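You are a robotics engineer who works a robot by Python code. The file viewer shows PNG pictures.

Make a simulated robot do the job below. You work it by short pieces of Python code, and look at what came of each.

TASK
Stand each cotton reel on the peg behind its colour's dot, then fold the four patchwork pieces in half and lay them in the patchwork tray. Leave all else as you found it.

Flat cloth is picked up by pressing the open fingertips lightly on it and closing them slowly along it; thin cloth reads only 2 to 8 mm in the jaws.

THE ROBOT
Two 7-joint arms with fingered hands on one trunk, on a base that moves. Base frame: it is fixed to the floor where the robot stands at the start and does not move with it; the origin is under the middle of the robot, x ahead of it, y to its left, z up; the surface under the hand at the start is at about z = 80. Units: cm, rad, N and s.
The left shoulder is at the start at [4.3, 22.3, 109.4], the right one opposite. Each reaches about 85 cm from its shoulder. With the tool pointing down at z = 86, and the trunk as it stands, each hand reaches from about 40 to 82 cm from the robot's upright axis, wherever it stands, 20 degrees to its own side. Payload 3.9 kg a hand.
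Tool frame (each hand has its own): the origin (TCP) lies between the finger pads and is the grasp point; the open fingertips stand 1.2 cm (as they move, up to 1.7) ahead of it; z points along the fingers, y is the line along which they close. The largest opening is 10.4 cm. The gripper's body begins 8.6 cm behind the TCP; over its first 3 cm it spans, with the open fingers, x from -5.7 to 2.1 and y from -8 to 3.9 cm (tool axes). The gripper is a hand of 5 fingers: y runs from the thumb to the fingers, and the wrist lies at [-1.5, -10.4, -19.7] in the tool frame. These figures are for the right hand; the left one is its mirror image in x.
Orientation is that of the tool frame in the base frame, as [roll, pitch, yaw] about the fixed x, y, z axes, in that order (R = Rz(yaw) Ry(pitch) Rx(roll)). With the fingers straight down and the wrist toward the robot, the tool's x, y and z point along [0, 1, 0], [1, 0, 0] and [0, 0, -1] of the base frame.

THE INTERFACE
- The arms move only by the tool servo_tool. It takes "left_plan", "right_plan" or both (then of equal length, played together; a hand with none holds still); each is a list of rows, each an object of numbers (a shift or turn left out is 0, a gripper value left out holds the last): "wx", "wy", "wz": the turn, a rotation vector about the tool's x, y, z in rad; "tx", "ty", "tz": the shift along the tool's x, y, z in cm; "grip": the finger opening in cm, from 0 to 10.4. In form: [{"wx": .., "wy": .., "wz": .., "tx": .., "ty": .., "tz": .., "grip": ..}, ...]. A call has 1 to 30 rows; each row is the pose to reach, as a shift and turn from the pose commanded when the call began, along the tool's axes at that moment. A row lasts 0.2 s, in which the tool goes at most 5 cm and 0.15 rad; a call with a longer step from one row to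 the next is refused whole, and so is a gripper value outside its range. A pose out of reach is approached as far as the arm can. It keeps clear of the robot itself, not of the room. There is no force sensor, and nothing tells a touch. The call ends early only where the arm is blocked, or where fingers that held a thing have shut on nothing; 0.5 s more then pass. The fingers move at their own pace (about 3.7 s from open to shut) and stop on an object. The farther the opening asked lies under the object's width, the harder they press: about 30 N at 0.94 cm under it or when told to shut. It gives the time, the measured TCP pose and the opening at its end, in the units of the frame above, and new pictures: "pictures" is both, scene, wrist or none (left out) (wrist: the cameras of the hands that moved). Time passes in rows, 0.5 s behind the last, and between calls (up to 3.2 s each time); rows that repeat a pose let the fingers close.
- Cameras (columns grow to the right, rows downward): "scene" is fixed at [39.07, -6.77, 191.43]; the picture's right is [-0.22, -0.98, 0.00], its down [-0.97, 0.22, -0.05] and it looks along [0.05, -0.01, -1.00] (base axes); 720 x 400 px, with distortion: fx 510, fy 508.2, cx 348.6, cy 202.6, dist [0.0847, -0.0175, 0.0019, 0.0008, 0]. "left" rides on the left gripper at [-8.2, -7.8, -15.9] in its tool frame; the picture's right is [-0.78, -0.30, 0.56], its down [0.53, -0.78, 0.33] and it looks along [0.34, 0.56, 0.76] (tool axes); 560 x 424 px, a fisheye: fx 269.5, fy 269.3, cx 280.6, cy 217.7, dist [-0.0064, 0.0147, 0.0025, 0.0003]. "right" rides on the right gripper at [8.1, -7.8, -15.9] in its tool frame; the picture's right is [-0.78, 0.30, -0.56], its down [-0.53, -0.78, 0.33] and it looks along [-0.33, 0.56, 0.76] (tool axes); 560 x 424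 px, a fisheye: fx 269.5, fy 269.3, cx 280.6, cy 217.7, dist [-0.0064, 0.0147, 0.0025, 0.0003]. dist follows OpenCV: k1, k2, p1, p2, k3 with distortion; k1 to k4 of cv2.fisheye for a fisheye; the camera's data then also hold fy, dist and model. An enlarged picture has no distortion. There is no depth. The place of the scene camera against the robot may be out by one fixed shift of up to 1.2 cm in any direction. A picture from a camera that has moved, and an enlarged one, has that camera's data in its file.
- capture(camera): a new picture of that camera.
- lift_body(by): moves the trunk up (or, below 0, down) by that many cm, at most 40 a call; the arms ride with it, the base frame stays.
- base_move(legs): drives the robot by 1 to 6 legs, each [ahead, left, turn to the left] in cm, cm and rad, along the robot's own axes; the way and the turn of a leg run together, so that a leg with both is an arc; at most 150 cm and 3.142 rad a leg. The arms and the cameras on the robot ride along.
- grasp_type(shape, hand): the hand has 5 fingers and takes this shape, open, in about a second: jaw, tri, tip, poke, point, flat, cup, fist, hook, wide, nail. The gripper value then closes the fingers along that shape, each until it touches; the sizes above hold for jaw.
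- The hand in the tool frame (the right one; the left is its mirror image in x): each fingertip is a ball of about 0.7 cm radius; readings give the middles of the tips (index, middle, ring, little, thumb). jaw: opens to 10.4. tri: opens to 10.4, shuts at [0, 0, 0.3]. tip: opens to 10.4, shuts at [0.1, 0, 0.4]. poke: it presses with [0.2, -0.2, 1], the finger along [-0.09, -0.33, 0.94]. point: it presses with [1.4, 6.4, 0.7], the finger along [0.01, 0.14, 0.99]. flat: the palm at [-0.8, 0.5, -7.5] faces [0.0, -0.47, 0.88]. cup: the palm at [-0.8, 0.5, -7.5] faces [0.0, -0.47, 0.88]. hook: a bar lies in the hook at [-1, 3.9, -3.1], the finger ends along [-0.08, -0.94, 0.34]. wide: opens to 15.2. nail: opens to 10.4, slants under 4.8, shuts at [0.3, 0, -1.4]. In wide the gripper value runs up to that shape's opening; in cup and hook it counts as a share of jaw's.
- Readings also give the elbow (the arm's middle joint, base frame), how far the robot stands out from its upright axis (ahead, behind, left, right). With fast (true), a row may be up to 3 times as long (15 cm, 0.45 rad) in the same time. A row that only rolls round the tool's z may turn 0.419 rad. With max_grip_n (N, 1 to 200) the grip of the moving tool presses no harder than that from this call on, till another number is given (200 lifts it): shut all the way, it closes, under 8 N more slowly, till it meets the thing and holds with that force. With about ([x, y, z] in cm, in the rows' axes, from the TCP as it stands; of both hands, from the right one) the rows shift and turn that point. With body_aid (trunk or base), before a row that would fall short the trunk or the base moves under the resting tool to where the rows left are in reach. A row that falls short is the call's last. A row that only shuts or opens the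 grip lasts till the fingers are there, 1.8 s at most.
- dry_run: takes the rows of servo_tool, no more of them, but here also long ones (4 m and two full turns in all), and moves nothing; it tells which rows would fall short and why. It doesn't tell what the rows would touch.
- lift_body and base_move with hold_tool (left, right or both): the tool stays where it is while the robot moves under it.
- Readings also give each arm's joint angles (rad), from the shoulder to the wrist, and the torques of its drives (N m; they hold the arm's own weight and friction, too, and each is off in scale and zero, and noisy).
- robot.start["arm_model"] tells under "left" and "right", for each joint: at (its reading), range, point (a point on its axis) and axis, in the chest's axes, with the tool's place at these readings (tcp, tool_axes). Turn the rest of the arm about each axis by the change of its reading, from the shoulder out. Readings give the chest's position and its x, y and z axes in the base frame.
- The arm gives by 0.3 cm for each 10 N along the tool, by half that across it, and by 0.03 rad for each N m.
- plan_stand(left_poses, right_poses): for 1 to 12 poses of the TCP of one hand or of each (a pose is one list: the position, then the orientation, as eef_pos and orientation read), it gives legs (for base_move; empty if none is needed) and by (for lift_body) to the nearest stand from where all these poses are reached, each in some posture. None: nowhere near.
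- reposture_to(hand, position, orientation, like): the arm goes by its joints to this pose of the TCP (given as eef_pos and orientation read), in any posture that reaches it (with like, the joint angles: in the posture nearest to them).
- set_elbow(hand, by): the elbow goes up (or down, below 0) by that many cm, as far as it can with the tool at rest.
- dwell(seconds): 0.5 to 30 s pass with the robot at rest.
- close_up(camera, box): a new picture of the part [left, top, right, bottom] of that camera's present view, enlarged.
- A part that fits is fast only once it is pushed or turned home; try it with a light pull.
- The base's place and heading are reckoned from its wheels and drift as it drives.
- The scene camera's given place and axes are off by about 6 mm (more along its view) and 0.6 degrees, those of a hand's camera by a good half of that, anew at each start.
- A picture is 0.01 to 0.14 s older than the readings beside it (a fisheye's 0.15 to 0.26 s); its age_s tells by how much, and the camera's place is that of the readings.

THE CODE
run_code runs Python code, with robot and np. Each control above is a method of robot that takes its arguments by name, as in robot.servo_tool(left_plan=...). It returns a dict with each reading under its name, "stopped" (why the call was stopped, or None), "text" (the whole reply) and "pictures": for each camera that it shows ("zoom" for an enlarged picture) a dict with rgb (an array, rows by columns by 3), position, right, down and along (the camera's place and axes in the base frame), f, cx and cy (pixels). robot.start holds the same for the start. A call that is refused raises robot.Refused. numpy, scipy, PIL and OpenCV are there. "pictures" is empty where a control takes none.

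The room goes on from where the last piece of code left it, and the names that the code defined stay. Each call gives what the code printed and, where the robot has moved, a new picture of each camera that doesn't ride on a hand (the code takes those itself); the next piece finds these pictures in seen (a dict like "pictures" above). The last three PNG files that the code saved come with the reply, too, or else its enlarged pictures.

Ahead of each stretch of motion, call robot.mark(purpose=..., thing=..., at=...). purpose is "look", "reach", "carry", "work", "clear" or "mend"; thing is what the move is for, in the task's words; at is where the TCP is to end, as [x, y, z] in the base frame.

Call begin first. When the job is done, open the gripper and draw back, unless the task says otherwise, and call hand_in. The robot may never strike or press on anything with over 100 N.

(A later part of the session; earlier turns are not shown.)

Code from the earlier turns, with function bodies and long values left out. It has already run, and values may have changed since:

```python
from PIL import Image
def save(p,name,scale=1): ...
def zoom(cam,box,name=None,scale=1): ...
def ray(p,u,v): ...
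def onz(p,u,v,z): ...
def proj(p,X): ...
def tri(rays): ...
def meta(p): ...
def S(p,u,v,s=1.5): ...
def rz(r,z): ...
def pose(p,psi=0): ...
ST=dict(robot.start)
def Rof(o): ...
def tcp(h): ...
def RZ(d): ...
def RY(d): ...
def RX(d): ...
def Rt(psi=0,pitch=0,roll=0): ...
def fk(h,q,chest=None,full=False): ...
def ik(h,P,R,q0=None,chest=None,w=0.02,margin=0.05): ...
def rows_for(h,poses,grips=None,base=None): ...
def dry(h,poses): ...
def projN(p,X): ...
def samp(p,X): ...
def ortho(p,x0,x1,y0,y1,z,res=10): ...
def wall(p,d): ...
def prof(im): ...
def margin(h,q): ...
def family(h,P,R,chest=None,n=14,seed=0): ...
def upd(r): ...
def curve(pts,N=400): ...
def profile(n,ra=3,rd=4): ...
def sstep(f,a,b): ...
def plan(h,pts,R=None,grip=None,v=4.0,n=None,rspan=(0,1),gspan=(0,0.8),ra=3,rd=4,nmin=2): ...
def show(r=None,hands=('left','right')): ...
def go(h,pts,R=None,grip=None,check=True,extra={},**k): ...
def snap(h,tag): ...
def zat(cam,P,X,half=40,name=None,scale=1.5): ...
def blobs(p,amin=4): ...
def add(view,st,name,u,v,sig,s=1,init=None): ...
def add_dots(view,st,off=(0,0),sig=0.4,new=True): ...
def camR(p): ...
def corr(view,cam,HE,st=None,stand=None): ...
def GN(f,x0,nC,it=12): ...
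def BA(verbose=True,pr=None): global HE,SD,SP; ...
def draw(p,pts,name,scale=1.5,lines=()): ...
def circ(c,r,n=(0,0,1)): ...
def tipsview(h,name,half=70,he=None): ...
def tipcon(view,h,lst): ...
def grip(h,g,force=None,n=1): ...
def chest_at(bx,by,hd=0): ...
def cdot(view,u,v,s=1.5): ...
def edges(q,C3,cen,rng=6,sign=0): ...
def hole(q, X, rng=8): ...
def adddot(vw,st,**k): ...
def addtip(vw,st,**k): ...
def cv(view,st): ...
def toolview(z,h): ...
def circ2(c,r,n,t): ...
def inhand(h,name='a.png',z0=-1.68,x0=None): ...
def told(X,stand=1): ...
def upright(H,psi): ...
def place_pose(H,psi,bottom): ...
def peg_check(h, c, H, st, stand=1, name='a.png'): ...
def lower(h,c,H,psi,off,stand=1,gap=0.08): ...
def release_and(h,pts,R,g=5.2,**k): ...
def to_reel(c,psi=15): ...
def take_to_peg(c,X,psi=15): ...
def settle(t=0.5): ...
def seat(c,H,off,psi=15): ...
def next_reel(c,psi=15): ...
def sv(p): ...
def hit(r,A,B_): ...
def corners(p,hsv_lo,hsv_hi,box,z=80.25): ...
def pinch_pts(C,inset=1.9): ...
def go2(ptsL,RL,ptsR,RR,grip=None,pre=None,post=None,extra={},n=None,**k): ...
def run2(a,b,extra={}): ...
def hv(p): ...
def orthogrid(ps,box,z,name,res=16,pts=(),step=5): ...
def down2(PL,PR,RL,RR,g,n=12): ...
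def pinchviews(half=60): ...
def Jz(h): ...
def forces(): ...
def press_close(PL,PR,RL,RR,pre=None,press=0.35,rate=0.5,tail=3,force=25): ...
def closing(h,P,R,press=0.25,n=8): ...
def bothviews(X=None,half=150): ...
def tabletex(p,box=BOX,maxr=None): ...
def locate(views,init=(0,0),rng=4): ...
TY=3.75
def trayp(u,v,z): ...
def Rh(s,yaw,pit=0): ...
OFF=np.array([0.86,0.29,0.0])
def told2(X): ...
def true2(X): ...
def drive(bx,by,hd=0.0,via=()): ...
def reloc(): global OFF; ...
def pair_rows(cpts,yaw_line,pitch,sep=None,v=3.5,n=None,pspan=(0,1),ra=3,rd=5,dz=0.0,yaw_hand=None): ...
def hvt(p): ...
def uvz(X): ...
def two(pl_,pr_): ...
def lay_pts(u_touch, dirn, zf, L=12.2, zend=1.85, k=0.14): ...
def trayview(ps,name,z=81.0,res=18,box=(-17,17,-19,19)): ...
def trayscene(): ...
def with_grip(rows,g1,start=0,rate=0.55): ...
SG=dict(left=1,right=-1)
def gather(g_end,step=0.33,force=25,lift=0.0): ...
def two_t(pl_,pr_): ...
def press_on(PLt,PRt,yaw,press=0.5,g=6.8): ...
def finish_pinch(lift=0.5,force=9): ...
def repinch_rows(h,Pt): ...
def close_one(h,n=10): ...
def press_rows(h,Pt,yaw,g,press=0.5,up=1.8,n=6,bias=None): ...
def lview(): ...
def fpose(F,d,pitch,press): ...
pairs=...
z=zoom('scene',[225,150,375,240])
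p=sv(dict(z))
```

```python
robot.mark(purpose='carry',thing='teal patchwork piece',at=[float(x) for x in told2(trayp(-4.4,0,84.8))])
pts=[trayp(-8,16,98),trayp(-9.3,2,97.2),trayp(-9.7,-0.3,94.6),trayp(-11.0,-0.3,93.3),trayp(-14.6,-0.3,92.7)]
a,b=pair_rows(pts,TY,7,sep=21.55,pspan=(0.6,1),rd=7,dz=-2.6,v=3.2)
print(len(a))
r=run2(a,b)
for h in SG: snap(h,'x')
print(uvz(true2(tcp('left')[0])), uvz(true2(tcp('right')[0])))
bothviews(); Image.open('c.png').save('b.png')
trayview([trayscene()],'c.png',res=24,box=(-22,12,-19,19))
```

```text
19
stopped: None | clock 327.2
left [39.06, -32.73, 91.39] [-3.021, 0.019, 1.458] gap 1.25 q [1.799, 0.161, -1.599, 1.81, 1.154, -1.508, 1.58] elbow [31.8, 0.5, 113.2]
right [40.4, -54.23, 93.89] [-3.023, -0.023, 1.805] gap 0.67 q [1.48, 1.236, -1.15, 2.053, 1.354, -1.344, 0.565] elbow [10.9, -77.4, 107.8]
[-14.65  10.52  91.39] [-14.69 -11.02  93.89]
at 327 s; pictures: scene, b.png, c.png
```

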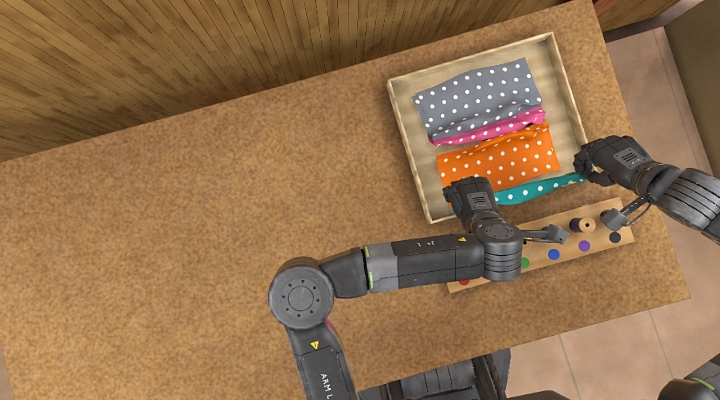

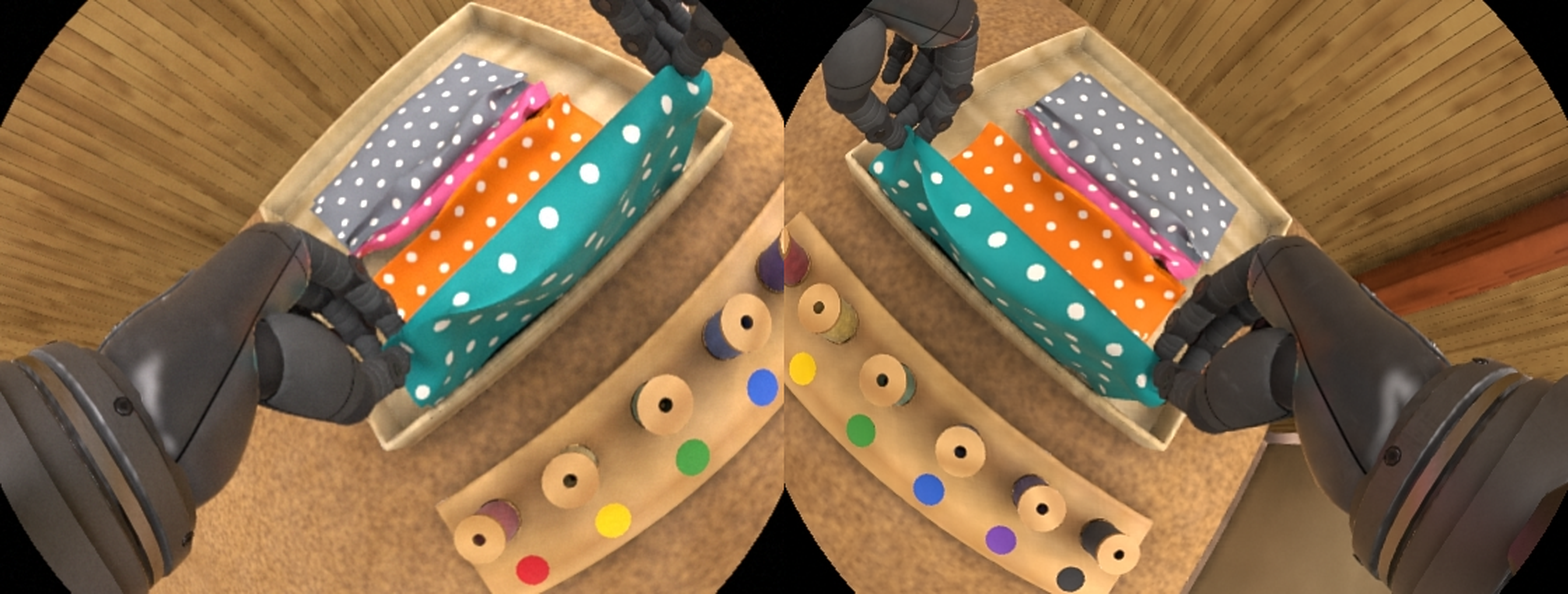

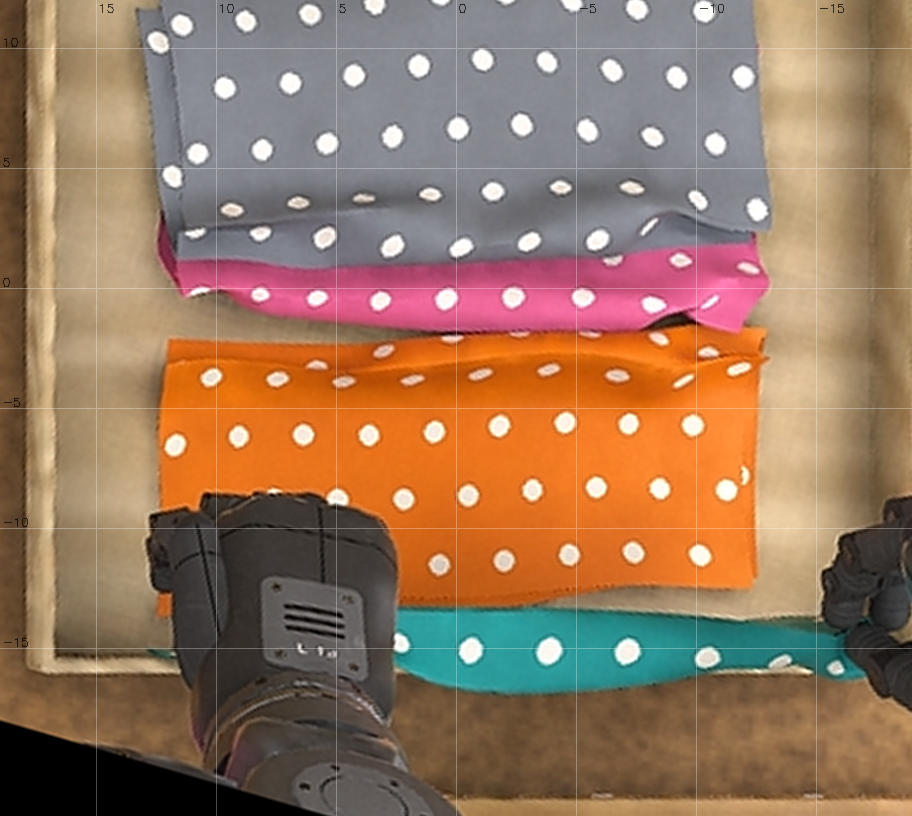

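```python
pts=[trayp(u,-0.3,z) for u,z in((-13.65,91.95),(-11.55,91.0),(-9.45,89.55),(-7.55,87.95),(-5.75,86.25),(-4.3,84.9))]
a,b=pair_rows(pts,TY+2.6,18,sep=21.7,v=1.2,ra=2,rd=4,dz=-0.2)
r=run2(a,b)
for h in SG: snap(h,'x')
print(uvz(true2(tcp('left')[0])), uvz(true2(tcp('right')[0])))
bothviews(); Image.open('c.png').save('b.png')
trayview([trayscene()],'c.png',res=24,box=(-22,12,-19,19))
```

```text
stopped: None | clock 330.6
left [48.93, -32.08, 84.78] [-2.836, 0.053, 1.518] gap 1.25 q [1.648, 0.098, -1.606, 1.29, 1.251, -1.342, 1.203] elbow [32.1, -1.5, 108.3]
right [51.32, -53.59, 85.06] [-2.834, -0.051, 1.849] gap 0.67 q [1.45, 0.857, -1.279, 1.433, 1.363, -1.319, 0.267] elbow [21.0, -70.7, 104.8]
[-4.76 10.53 84.78] [ -3.76 -11.09  85.06]
at 331 s; pictures: scene, b.png, c.png
```

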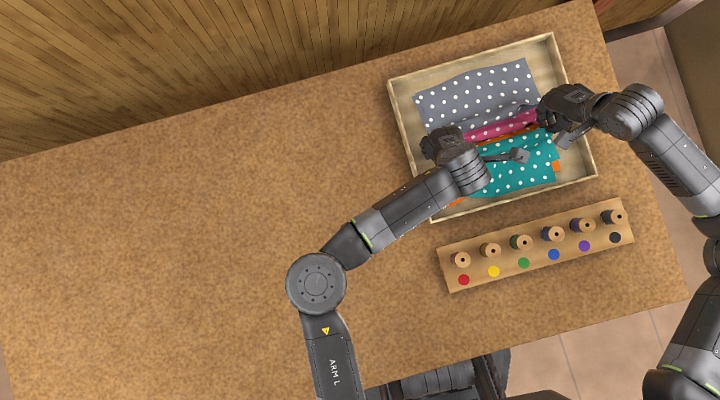

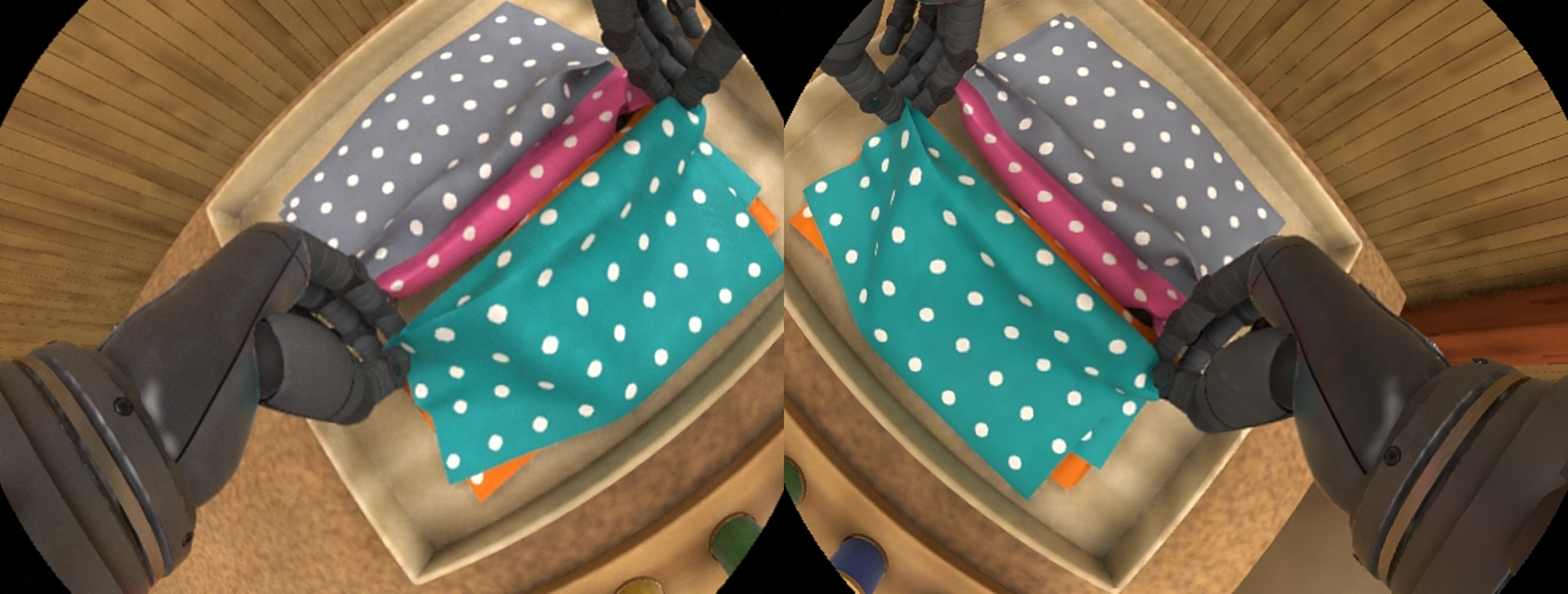

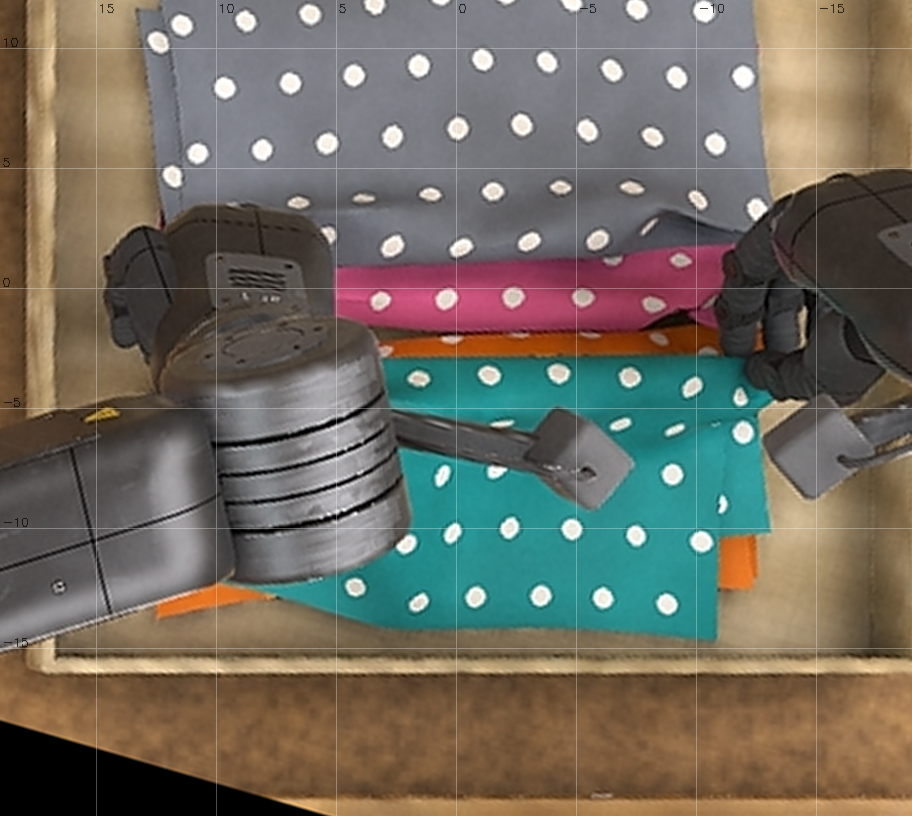

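```python
def rpose(u,v,z,pitch,yaw=None):
    return (told2(trayp(u,v,z)),Rh(-1,(TY if yaw is None else yaw)-OFF[2],pitch))
def tips_uvz(h):
    p,Rr=tcp(h); return np.round([uvz(true2(p+Rr@np.array(t))) for t in ST[h+'_fingertips']],2)
print(tips_uvz('right'))
robot.mark(purpose='mend',thing='teal patchwork piece',at=[float(x) for x in rpose(-4.0,-10.4,85.3,-20)[0]])
ps=[16,12,6,0,-6,-12,-17,-20]; us=[-3.8,-3.8,-3.8,-3.85,-3.9,-3.95,-4,-4]; vv=[-11.1,-11.1,-11.05,-10.9,-10.7,-10.55,-10.45,-10.4]; zz=[84.9,84.8,84.8,84.9,85.0,85.15,85.25,85.3]
gs=[1.3,1.9,2.4,2.9,3.3,3.6,3.6,3.6]
rows=rows_for('right',[rpose(u,v,z,p_,TY+2.6) for u,v,z,p_ in zip(us,vv,zz,ps)],gs)
print(robot.dry_run(right_plan=rows)['text'][:100])
r=upd(robot.servo_tool(right_plan=rows,max_grip_n=9)); show(r)
for h in SG: snap(h,'x')
print(tips_uvz('right'))
bothviews(); Image.open('c.png').save('b.png')
trayview([trayscene()],'c.png',res=24,box=(-22,12,-19,19))
```

```text
[[ -2.95 -10.21  84.46]
 [ -2.95 -11.97  84.57]
 [ -2.61 -13.63  84.71]
 [ -1.71 -14.98  85.72]
 [ -4.09 -11.    85.08]]
every row is in reach
right fingertips at the last pose, as now bent (base frame): [[51.9, -52.0, 85
stopped: None | clock 332.7
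left [48.92, -32.05, 84.78] [-2.836, 0.053, 1.518] gap 1.25 q [1.648, 0.098, -1.606, 1.288, 1.251, -1.34, 1.201] elbow [32.1, -1.5, 108.3]
right [50.98, -52.93, 85.27] [2.801, 0.053, 1.845] gap 3.44 q [1.127, 1.166, -1.183, 1.941, 0.681, -0.707, 0.74] elbow [11.3, -76.5, 102.4]
[[ -1.76  -9.27  85.63]
 [ -1.37 -10.87  85.83]
 [ -1.15 -12.49  86.23]
 [ -1.08 -14.01  87.49]
 [ -6.25 -10.9   84.11]]
at 333 s; pictures: scene, b.png, c.png
```

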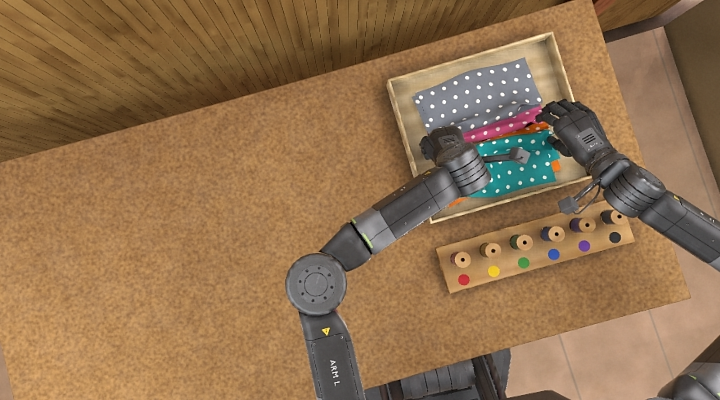

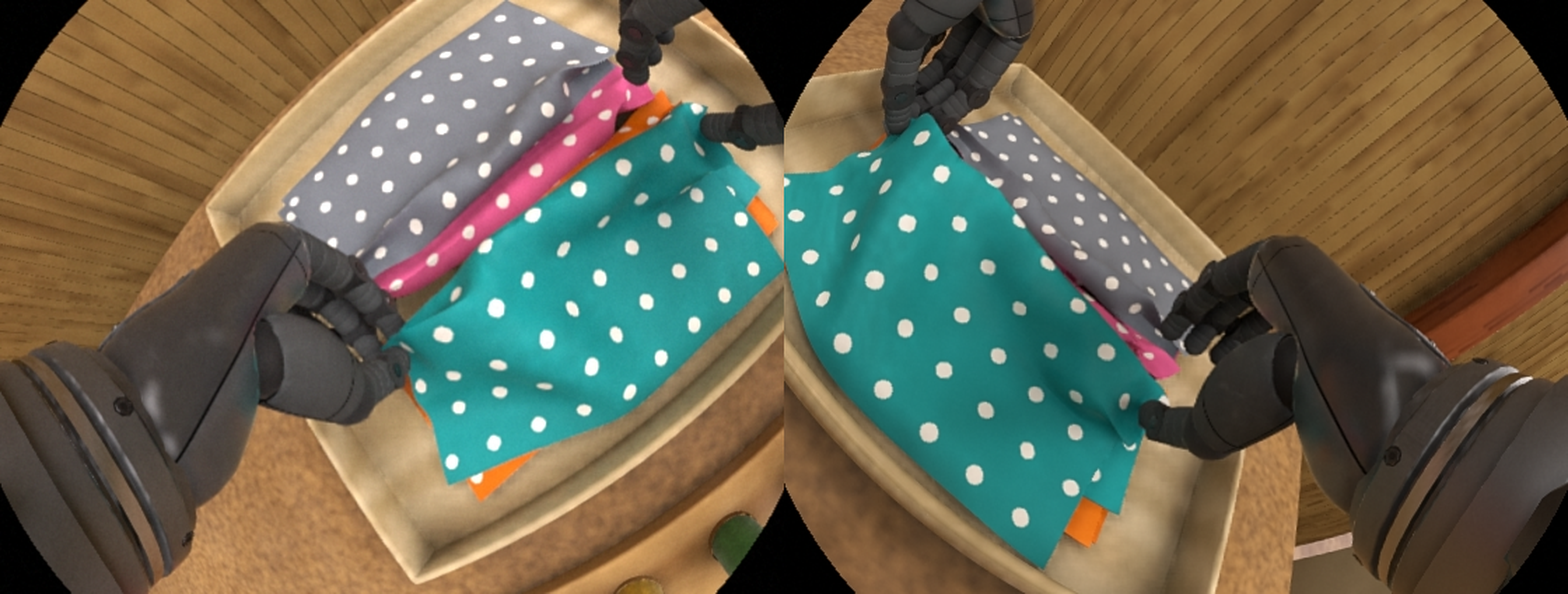

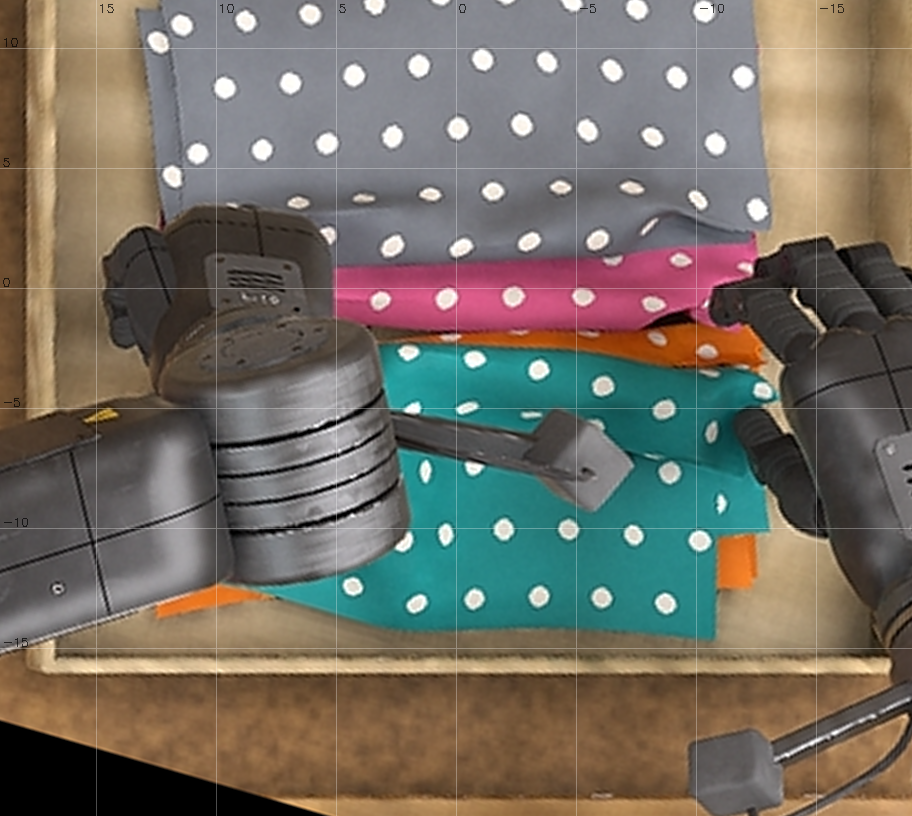

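```python
X=told2(trayp(-6,-9.5,82.8))
ZS=[]
for h,half in(('left',55),('right',85)):
    P=robot.capture(camera=h)['pictures'][h]; ZS.append(zat(h,P,X,half))
print([z['rgb'].shape for z in ZS])
Image.fromarray(np.hstack([z['rgb'] for z in ZS])).resize((1600,800),Image.LANCZOS).save('a.png')
trayview([trayscene()],'c.png',res=48,box=(-16,4,-17,1),z=82.8)
```

```text
[(560, 560, 3), (560, 560, 3)]
at 333 s; pictures: a.png, c.png
```

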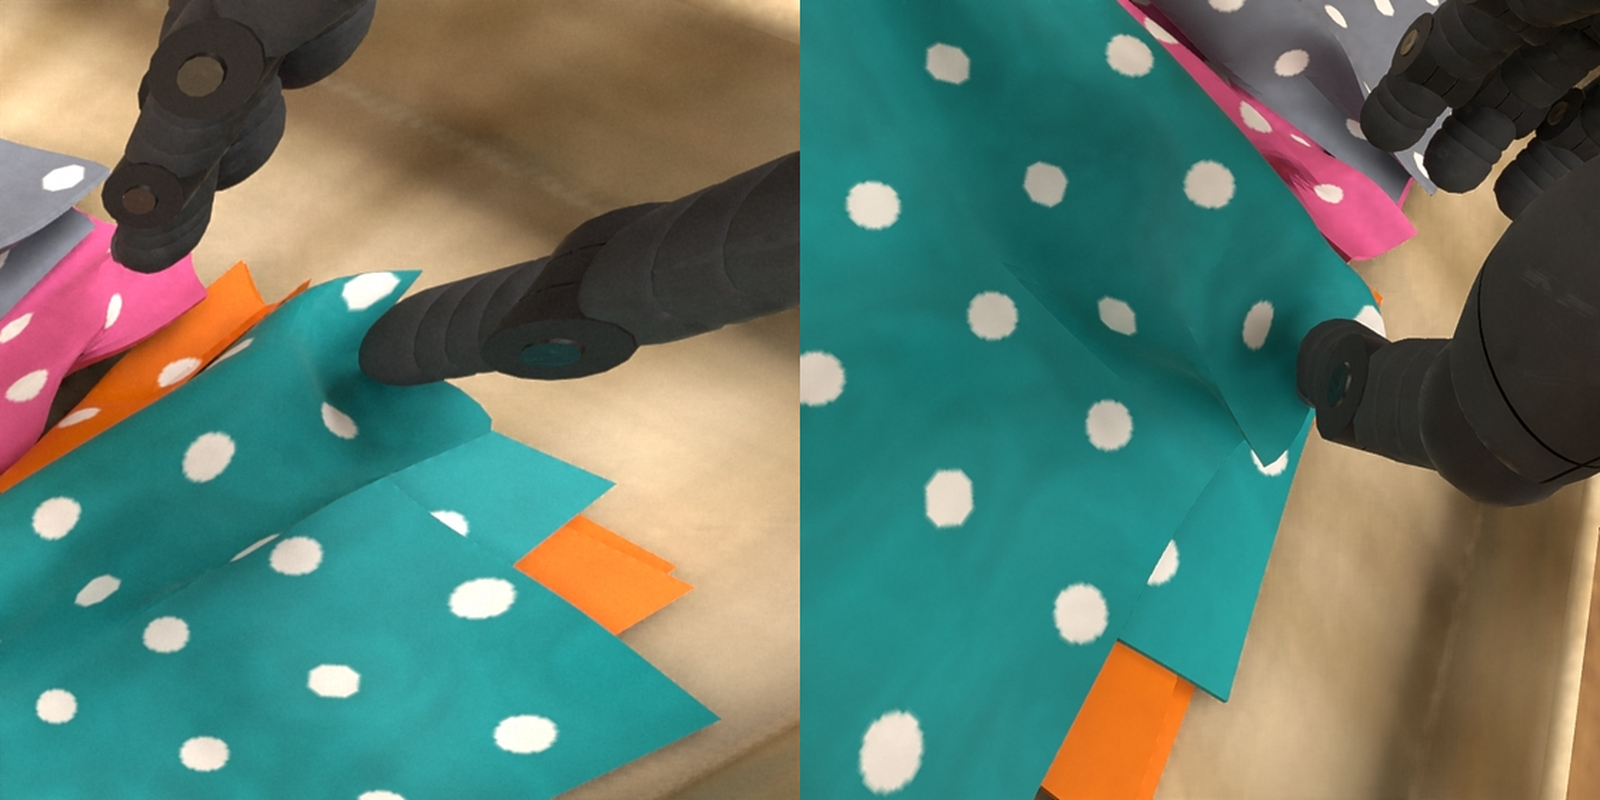

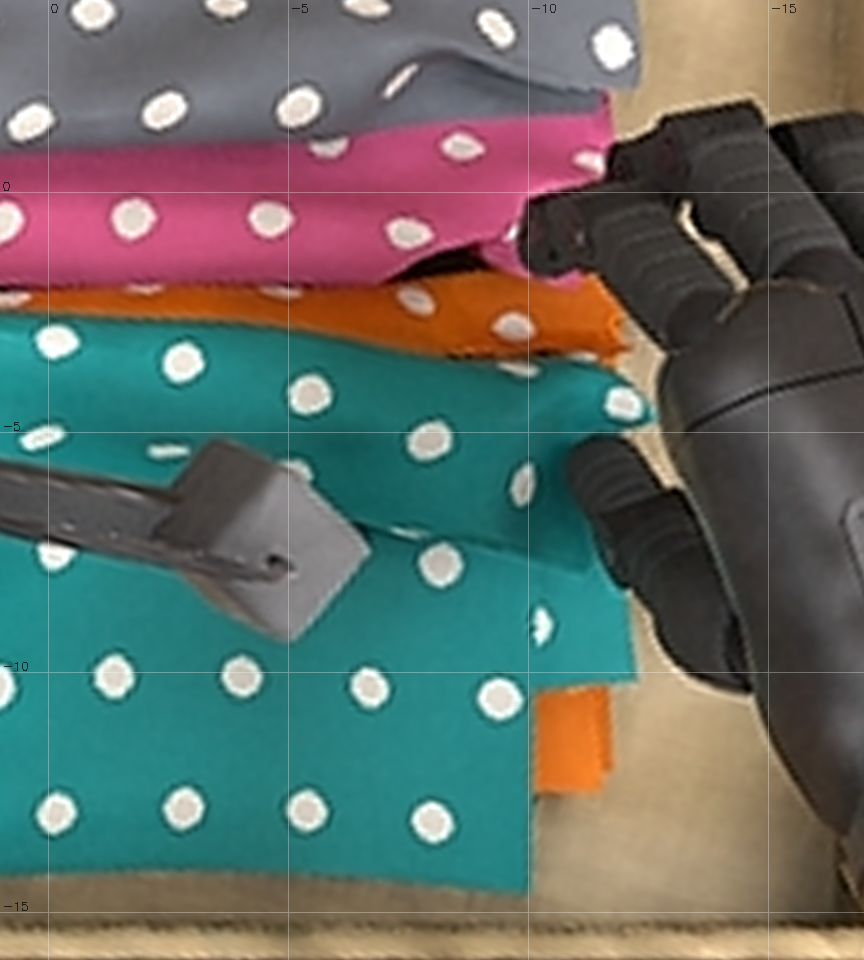

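```python
def zt(pl,pr,s=800/560):
    X,e=tri([S(hvt(ZS[0]),*pl,s),S(hvt(ZS[1]),pr[0]-800,pr[1],s)]); return uvz(X),e
prs={'r5a':((338,420),(1258,325)),'r5b':((209,457),(1210,184)),'r5c':((56,518),(1129,54)),'r6b':((255,546),(1117,315)),'r6c':((98,590),(1045,184)),'r7b':((296,555),(1109,425)),'r7c':((166,635),(992,315)),'r8a':((482,597),(1081,613)),'r8b':((333,680),(948,497)),'r9':((525,733),(891,752)),
'flapcorner':((491,425),(1263,466)),'botcorner':((614,483),(1228,699)),'r4edge':((370,288),(1368,325))}
for k,(a_,b_) in prs.items():
    X,e=zt(a_,b_); print(k,np.round(X,2),e)
```

```text
r5a [-6.37 -9.42 84.01] [0.04, 0.04]
r5b [-5.56 -7.11 84.96] [0.03, 0.03]
r5c [-4.63 -4.61 85.1 ] [0.03, 0.03]
r6b [-7.31 -7.47 83.02] [0.05, 0.05]
r6c [-6.02 -5.13 82.8 ] [0.03, 0.03]
r7b [-7.87 -8.77 81.35] [0.04, 0.04]
r7c [-7.61 -6.   81.29] [0.02, 0.02]
r8a [-10.69  -9.92  81.54] [0.06, 0.06]
r8b [-10.45  -7.24  81.4 ] [0.06, 0.06]
r9 [-13.28  -8.66  81.14] [0.07, 0.07]
flapcorner [ -8.13 -10.85  83.59] [0.11, 0.11]
botcorner [-10.29 -12.88  81.34] [0.05, 0.05]
r4edge [ -4.75 -11.35  84.19] [0.06, 0.06]
at 333 s; pictures: none, as the robot has not moved
```

```python
robot.mark(purpose='mend',thing='teal patchwork piece',at=[float(x) for x in rpose(-5.5,-8.8,84.0,-10)[0]])
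W=[(-4,-10.4,85.8,-18,3.6),(-4.1,-10.3,86.4,-16,4.2),(-4.5,-9.9,86.9,-14,4.8),(-5.0,-9.4,87.0,-12,5.3),(-5.4,-9.0,86.9,-10,5.7),(-5.5,-8.9,86.7,-10,5.7)]
rows=rows_for('right',[rpose(u,v,z,p_,TY) for u,v,z,p_,g in W],[w[4] for w in W])
print(robot.dry_run(right_plan=rows)['text'][:100])
r=upd(robot.servo_tool(right_plan=rows,max_grip_n=9)); show(r,('right',))
def rlook():
    global ZS
    for h in SG: snap(h,'x')
    print(tips_uvz('right'))
    X=told2(trayp(-6,-9.5,82.8)); ZS=[]
    for h,half in(('left',55),('right',85)):
        P=robot.capture(camera=h)['pictures'][h]; ZS.append(zat(h,P,X,half))
    Image.fromarray(np.hstack([z['rgb'] for z in ZS])).resize((1600,800),Image.LANCZOS).save('a.png')
    trayview([trayscene()],'c.png',res=24,box=(-22,12,-19,19))
rlook()
```

```text
every row is in reach
right fingertips at the last pose, as now bent (base frame): [[51.8, -50.3, 86
stopped: None | clock 334.2
right [49.45, -51.54, 86.68] [2.969, 0.034, 1.809] gap 5.59 q [1.267, 1.112, -1.216, 1.955, 0.873, -0.956, 0.7] elbow [13.6, -75.7, 103.6]
[[ -2.11  -7.69  86.91]
 [ -1.74  -9.31  86.91]
 [ -1.53 -10.98  87.41]
 [ -1.31 -12.46  88.79]
 [ -8.95  -9.54  85.75]]
at 334 s; pictures: scene, a.png, c.png
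```

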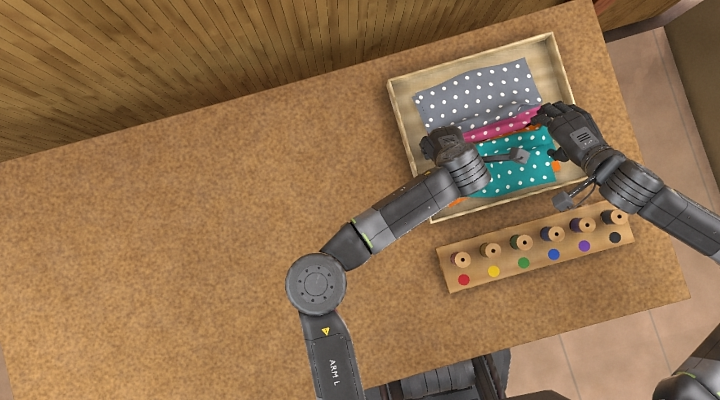

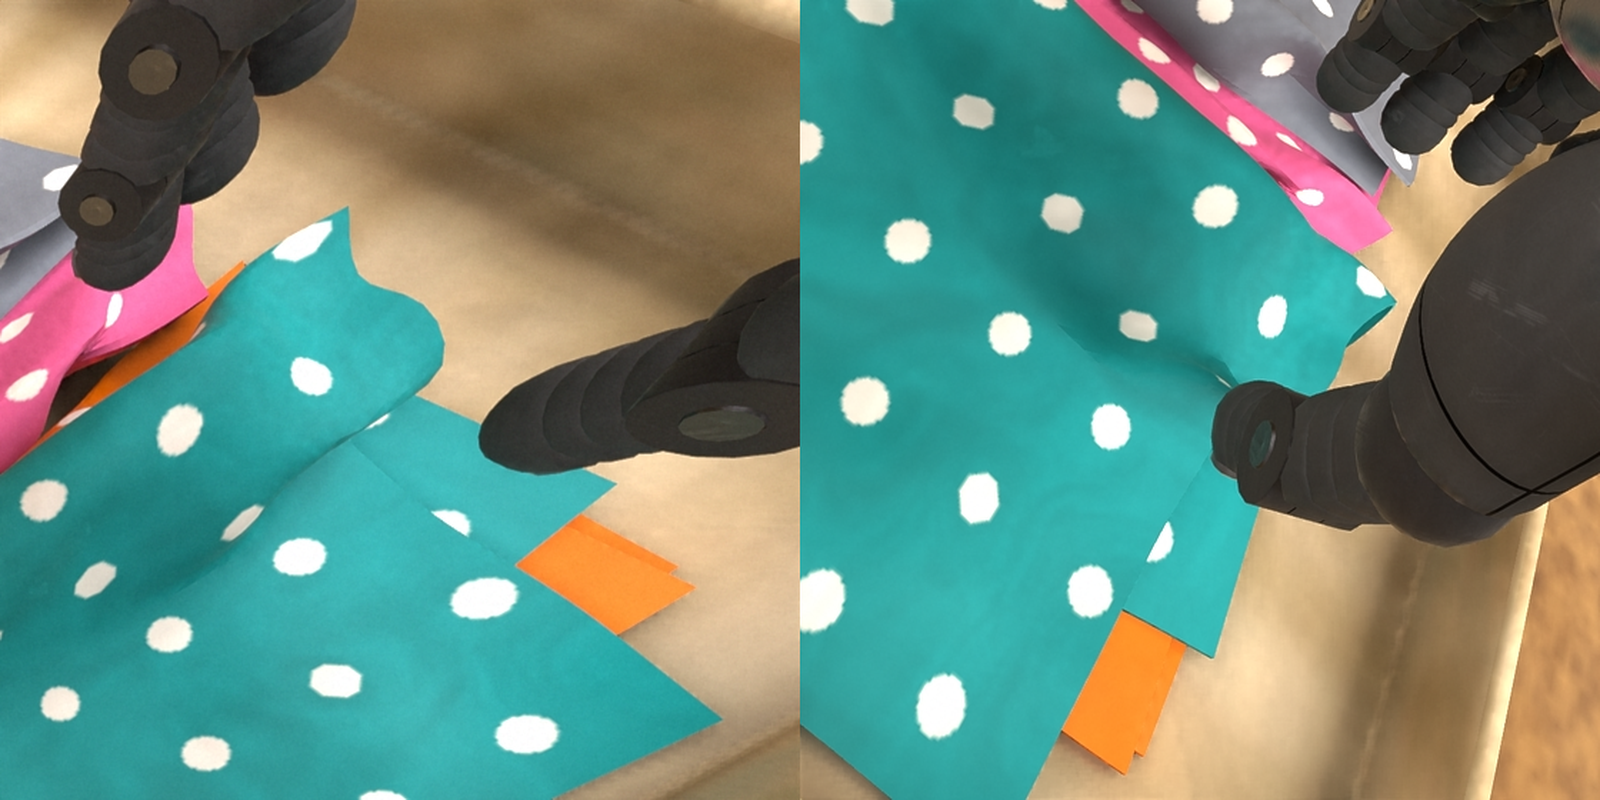

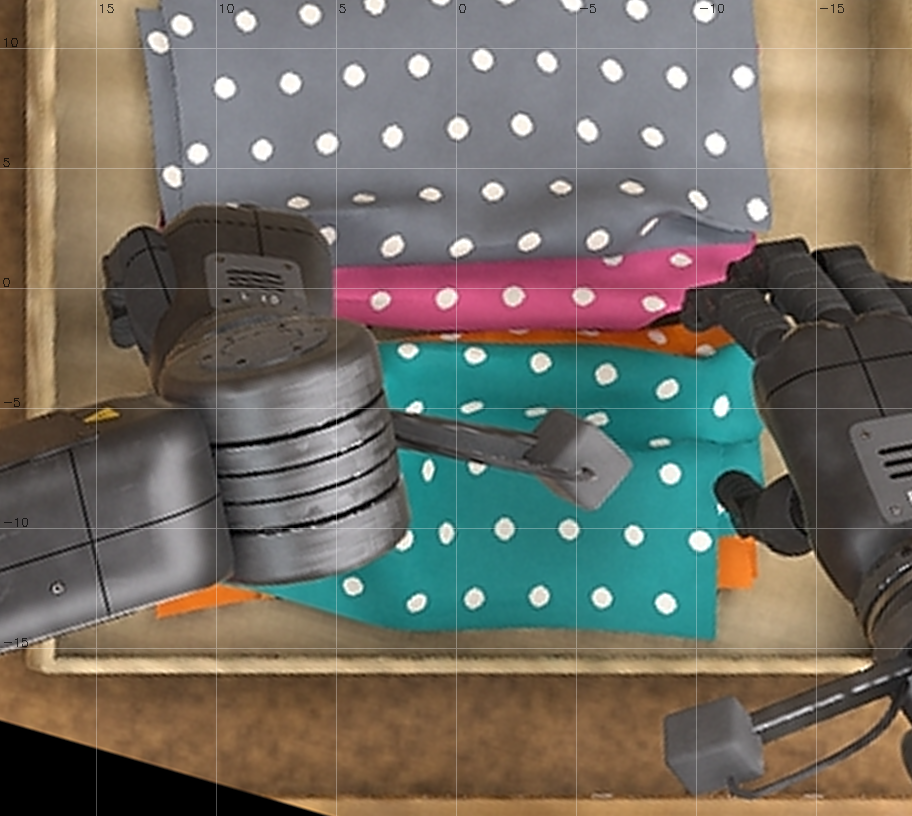

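```python
prs={'r5a':((312,376),(1272,316)),'r5b':((180,430),(1215,205)),'r5c':((44,499),(1138,98)),'r6b':((242,523),(1137,325)),'r6c':((95,580),(1062,213)),'r7b':((300,556),(1111,427)),
'r4edge':((302,241),(1371,281)),'corner':((348,207),(1395,301))}
for k,(a_,b_) in prs.items():
    X,e=zt(a_,b_); print(k,np.round(X,2),e)
```

```text
r5a [-5.38 -9.83 83.92] [0.08, 0.08]
r5b [-4.73 -7.36 84.63] [0.08, 0.08]
r5c [-4.12 -4.82 84.84] [0.09, 0.09]
r6b [-6.75 -7.8  82.74] [0.08, 0.08]
r6c [-5.79 -5.3  82.6 ] [0.07, 0.07]
r7b [-7.94 -8.91 81.11] [0.08, 0.08]
r4edge [ -3.12 -11.55  84.1 ] [0.07, 0.07]
corner [ -3.25 -12.2   84.3 ] [0.09, 0.09]
at 334 s; pictures: none, as the robot has not moved
```

```python
W=[(-5.45,-8.9,86.2,-9.5,5.6),(-5.4,-8.85,85.3,-8.5,5.6),(-5.35,-8.8,84.4,-7.5,5.6),(-5.3,-8.8,83.85,-7,5.6),(-5.3,-8.8,83.68,-7,5.1),
   (-5.25,-8.8,83.66,-7,4.55),(-5.15,-8.8,83.66,-7,4.0),(-5.05,-8.8,83.68,-7,3.45),(-4.9,-8.8,83.75,-7,2.9),(-4.75,-8.8,83.83,-7,2.35),(-4.65,-8.8,83.9,-7,1.8),(-4.55,-8.8,83.97,-7,0),(-4.5,-8.8,84.0,-7,0),(-4.5,-8.8,84.01,-7,0),(-4.5,-8.8,84.02,-7,0),(-4.5,-8.8,84.03,-7,0)]
rows=rows_for('right',[rpose(u,v,z,p_,TY) for u,v,z,p_,g in W],[float(w[4]) for w in W])
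print(robot.dry_run(right_plan=rows)['text'][:100])
r=upd(robot.servo_tool(right_plan=rows,max_grip_n=9)); show(r,('right',))
rlook()
```

```text
every row is in reach
right fingertips at the last pose, as now bent (base frame): [[53.7, -49.9, 84
stopped: None | clock 338.4
right [50.45, -51.32, 84.02] [3.019, 0.019, 1.809] gap 0.0 q [1.244, 1.056, -1.232, 1.868, 0.895, -0.948, 0.661] elbow [14.9, -74.7, 102.5]
[[ -4.37  -8.    83.6 ]
 [ -3.81  -9.76  83.61]
 [ -3.95 -11.36  84.02]
 [ -3.74 -13.02  85.42]
 [ -5.37  -8.96  83.47]]
at 339 s; pictures: scene, a.png, c.png
```

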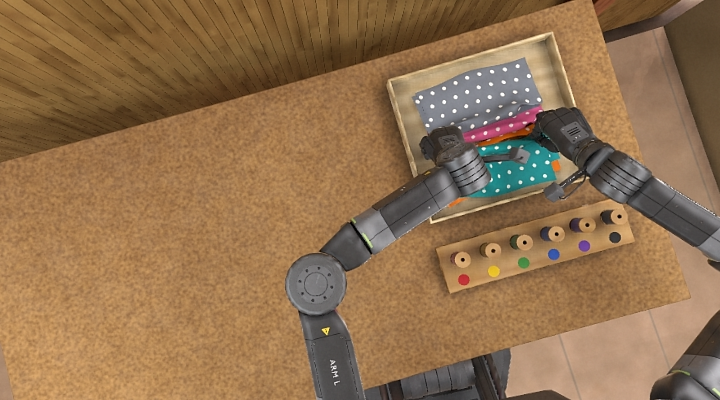

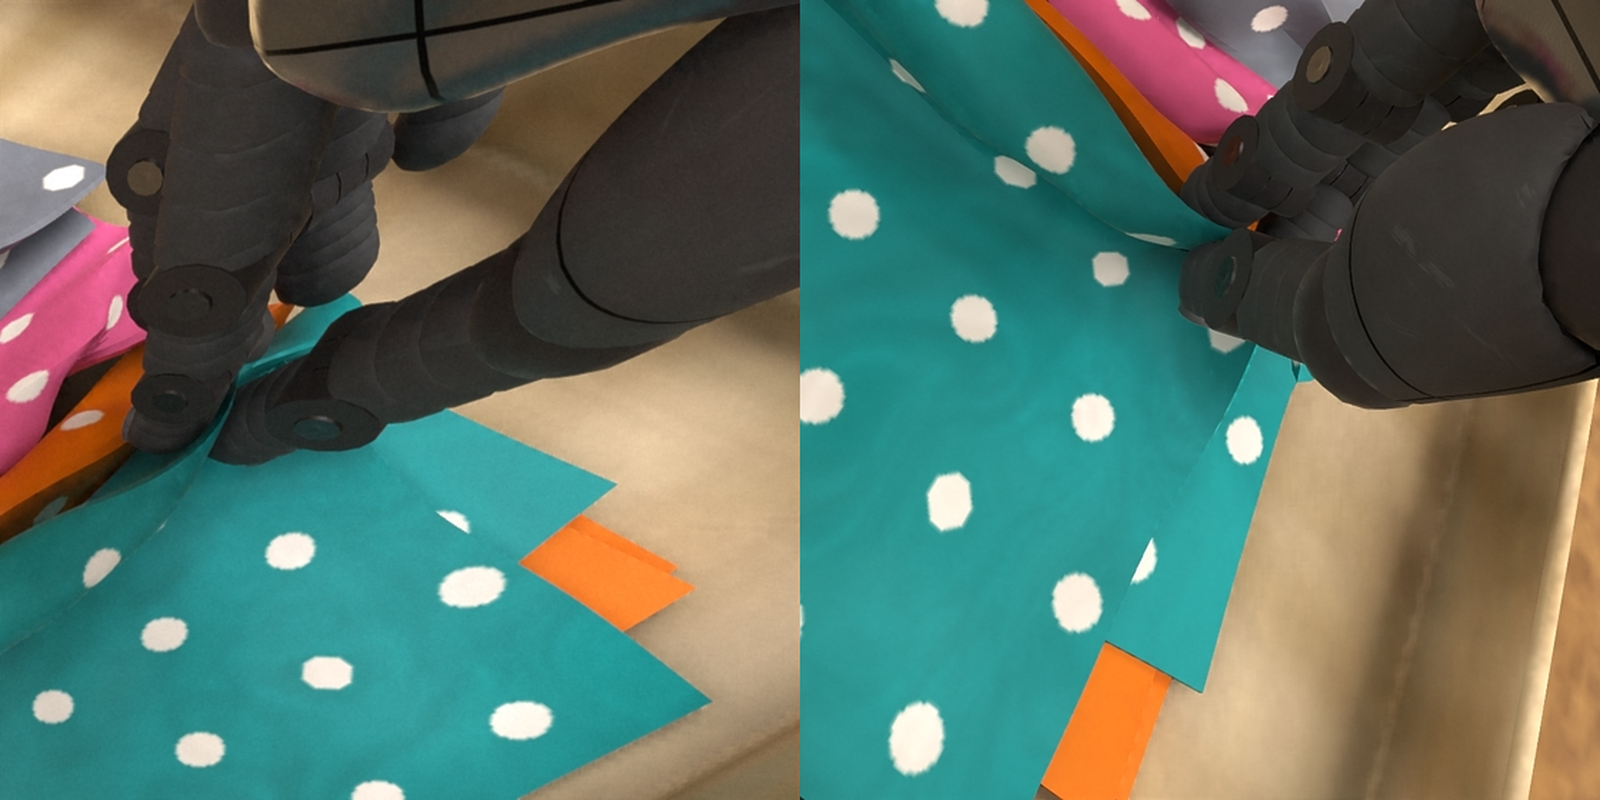

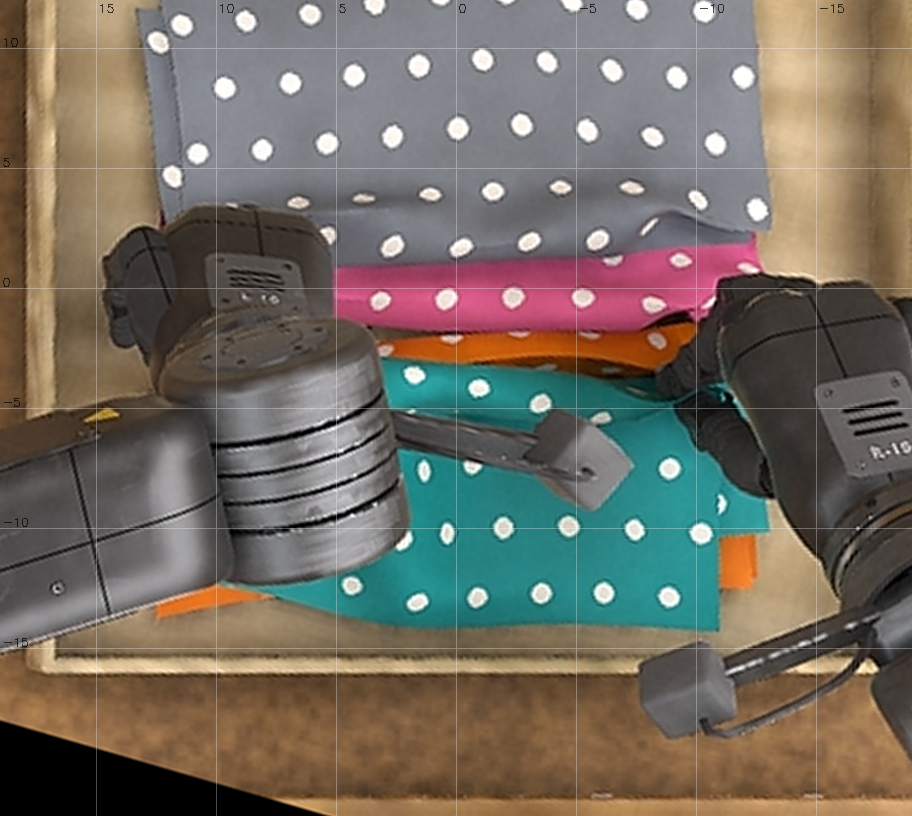

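```python
robot.mark(purpose='mend',thing='teal patchwork piece',at=[float(x) for x in rpose(-5.8,-10.3,87.2,8)[0]])
W=[(-4.55,-8.8,84.3,-7),(-4.7,-8.9,84.8,-5),(-4.9,-9.2,85.4,-2),(-5.2,-9.6,86.0,1),(-5.5,-9.95,86.6,4),(-5.7,-10.2,87.0,7),(-5.8,-10.3,87.2,8)]
rows=rows_for('right',[rpose(u,v,z,p_,TY) for u,v,z,p_ in W],[0.0]*len(W))
print(robot.dry_run(right_plan=rows)['text'][:100])
r=upd(robot.servo_tool(right_plan=rows,max_grip_n=9)); show(r,('right',))
rlook(); bothviews(); Image.open('c.png').save('b.png'); trayview([trayscene()],'c.png',res=24,box=(-22,12,-19,19))
```

```text
every row is in reach
right fingertips at the last pose, as now bent (base frame): [[49.1, -52.1, 86
stopped: None | clock 340.6
right [49.22, -52.9, 87.28] [-3.005, -0.022, 1.807] gap 0.0 q [1.393, 0.995, -1.21, 1.719, 1.227, -1.236, 0.464] elbow [17.3, -73.6, 104.6]
[[ -5.84  -9.45  86.86]
 [ -5.3  -11.26  86.79]
 [ -5.3  -12.86  87.15]
 [ -4.74 -14.51  88.46]
 [ -6.92 -10.35  87.03]]
at 341 s; pictures: scene, a.png, b.png, c.png
```

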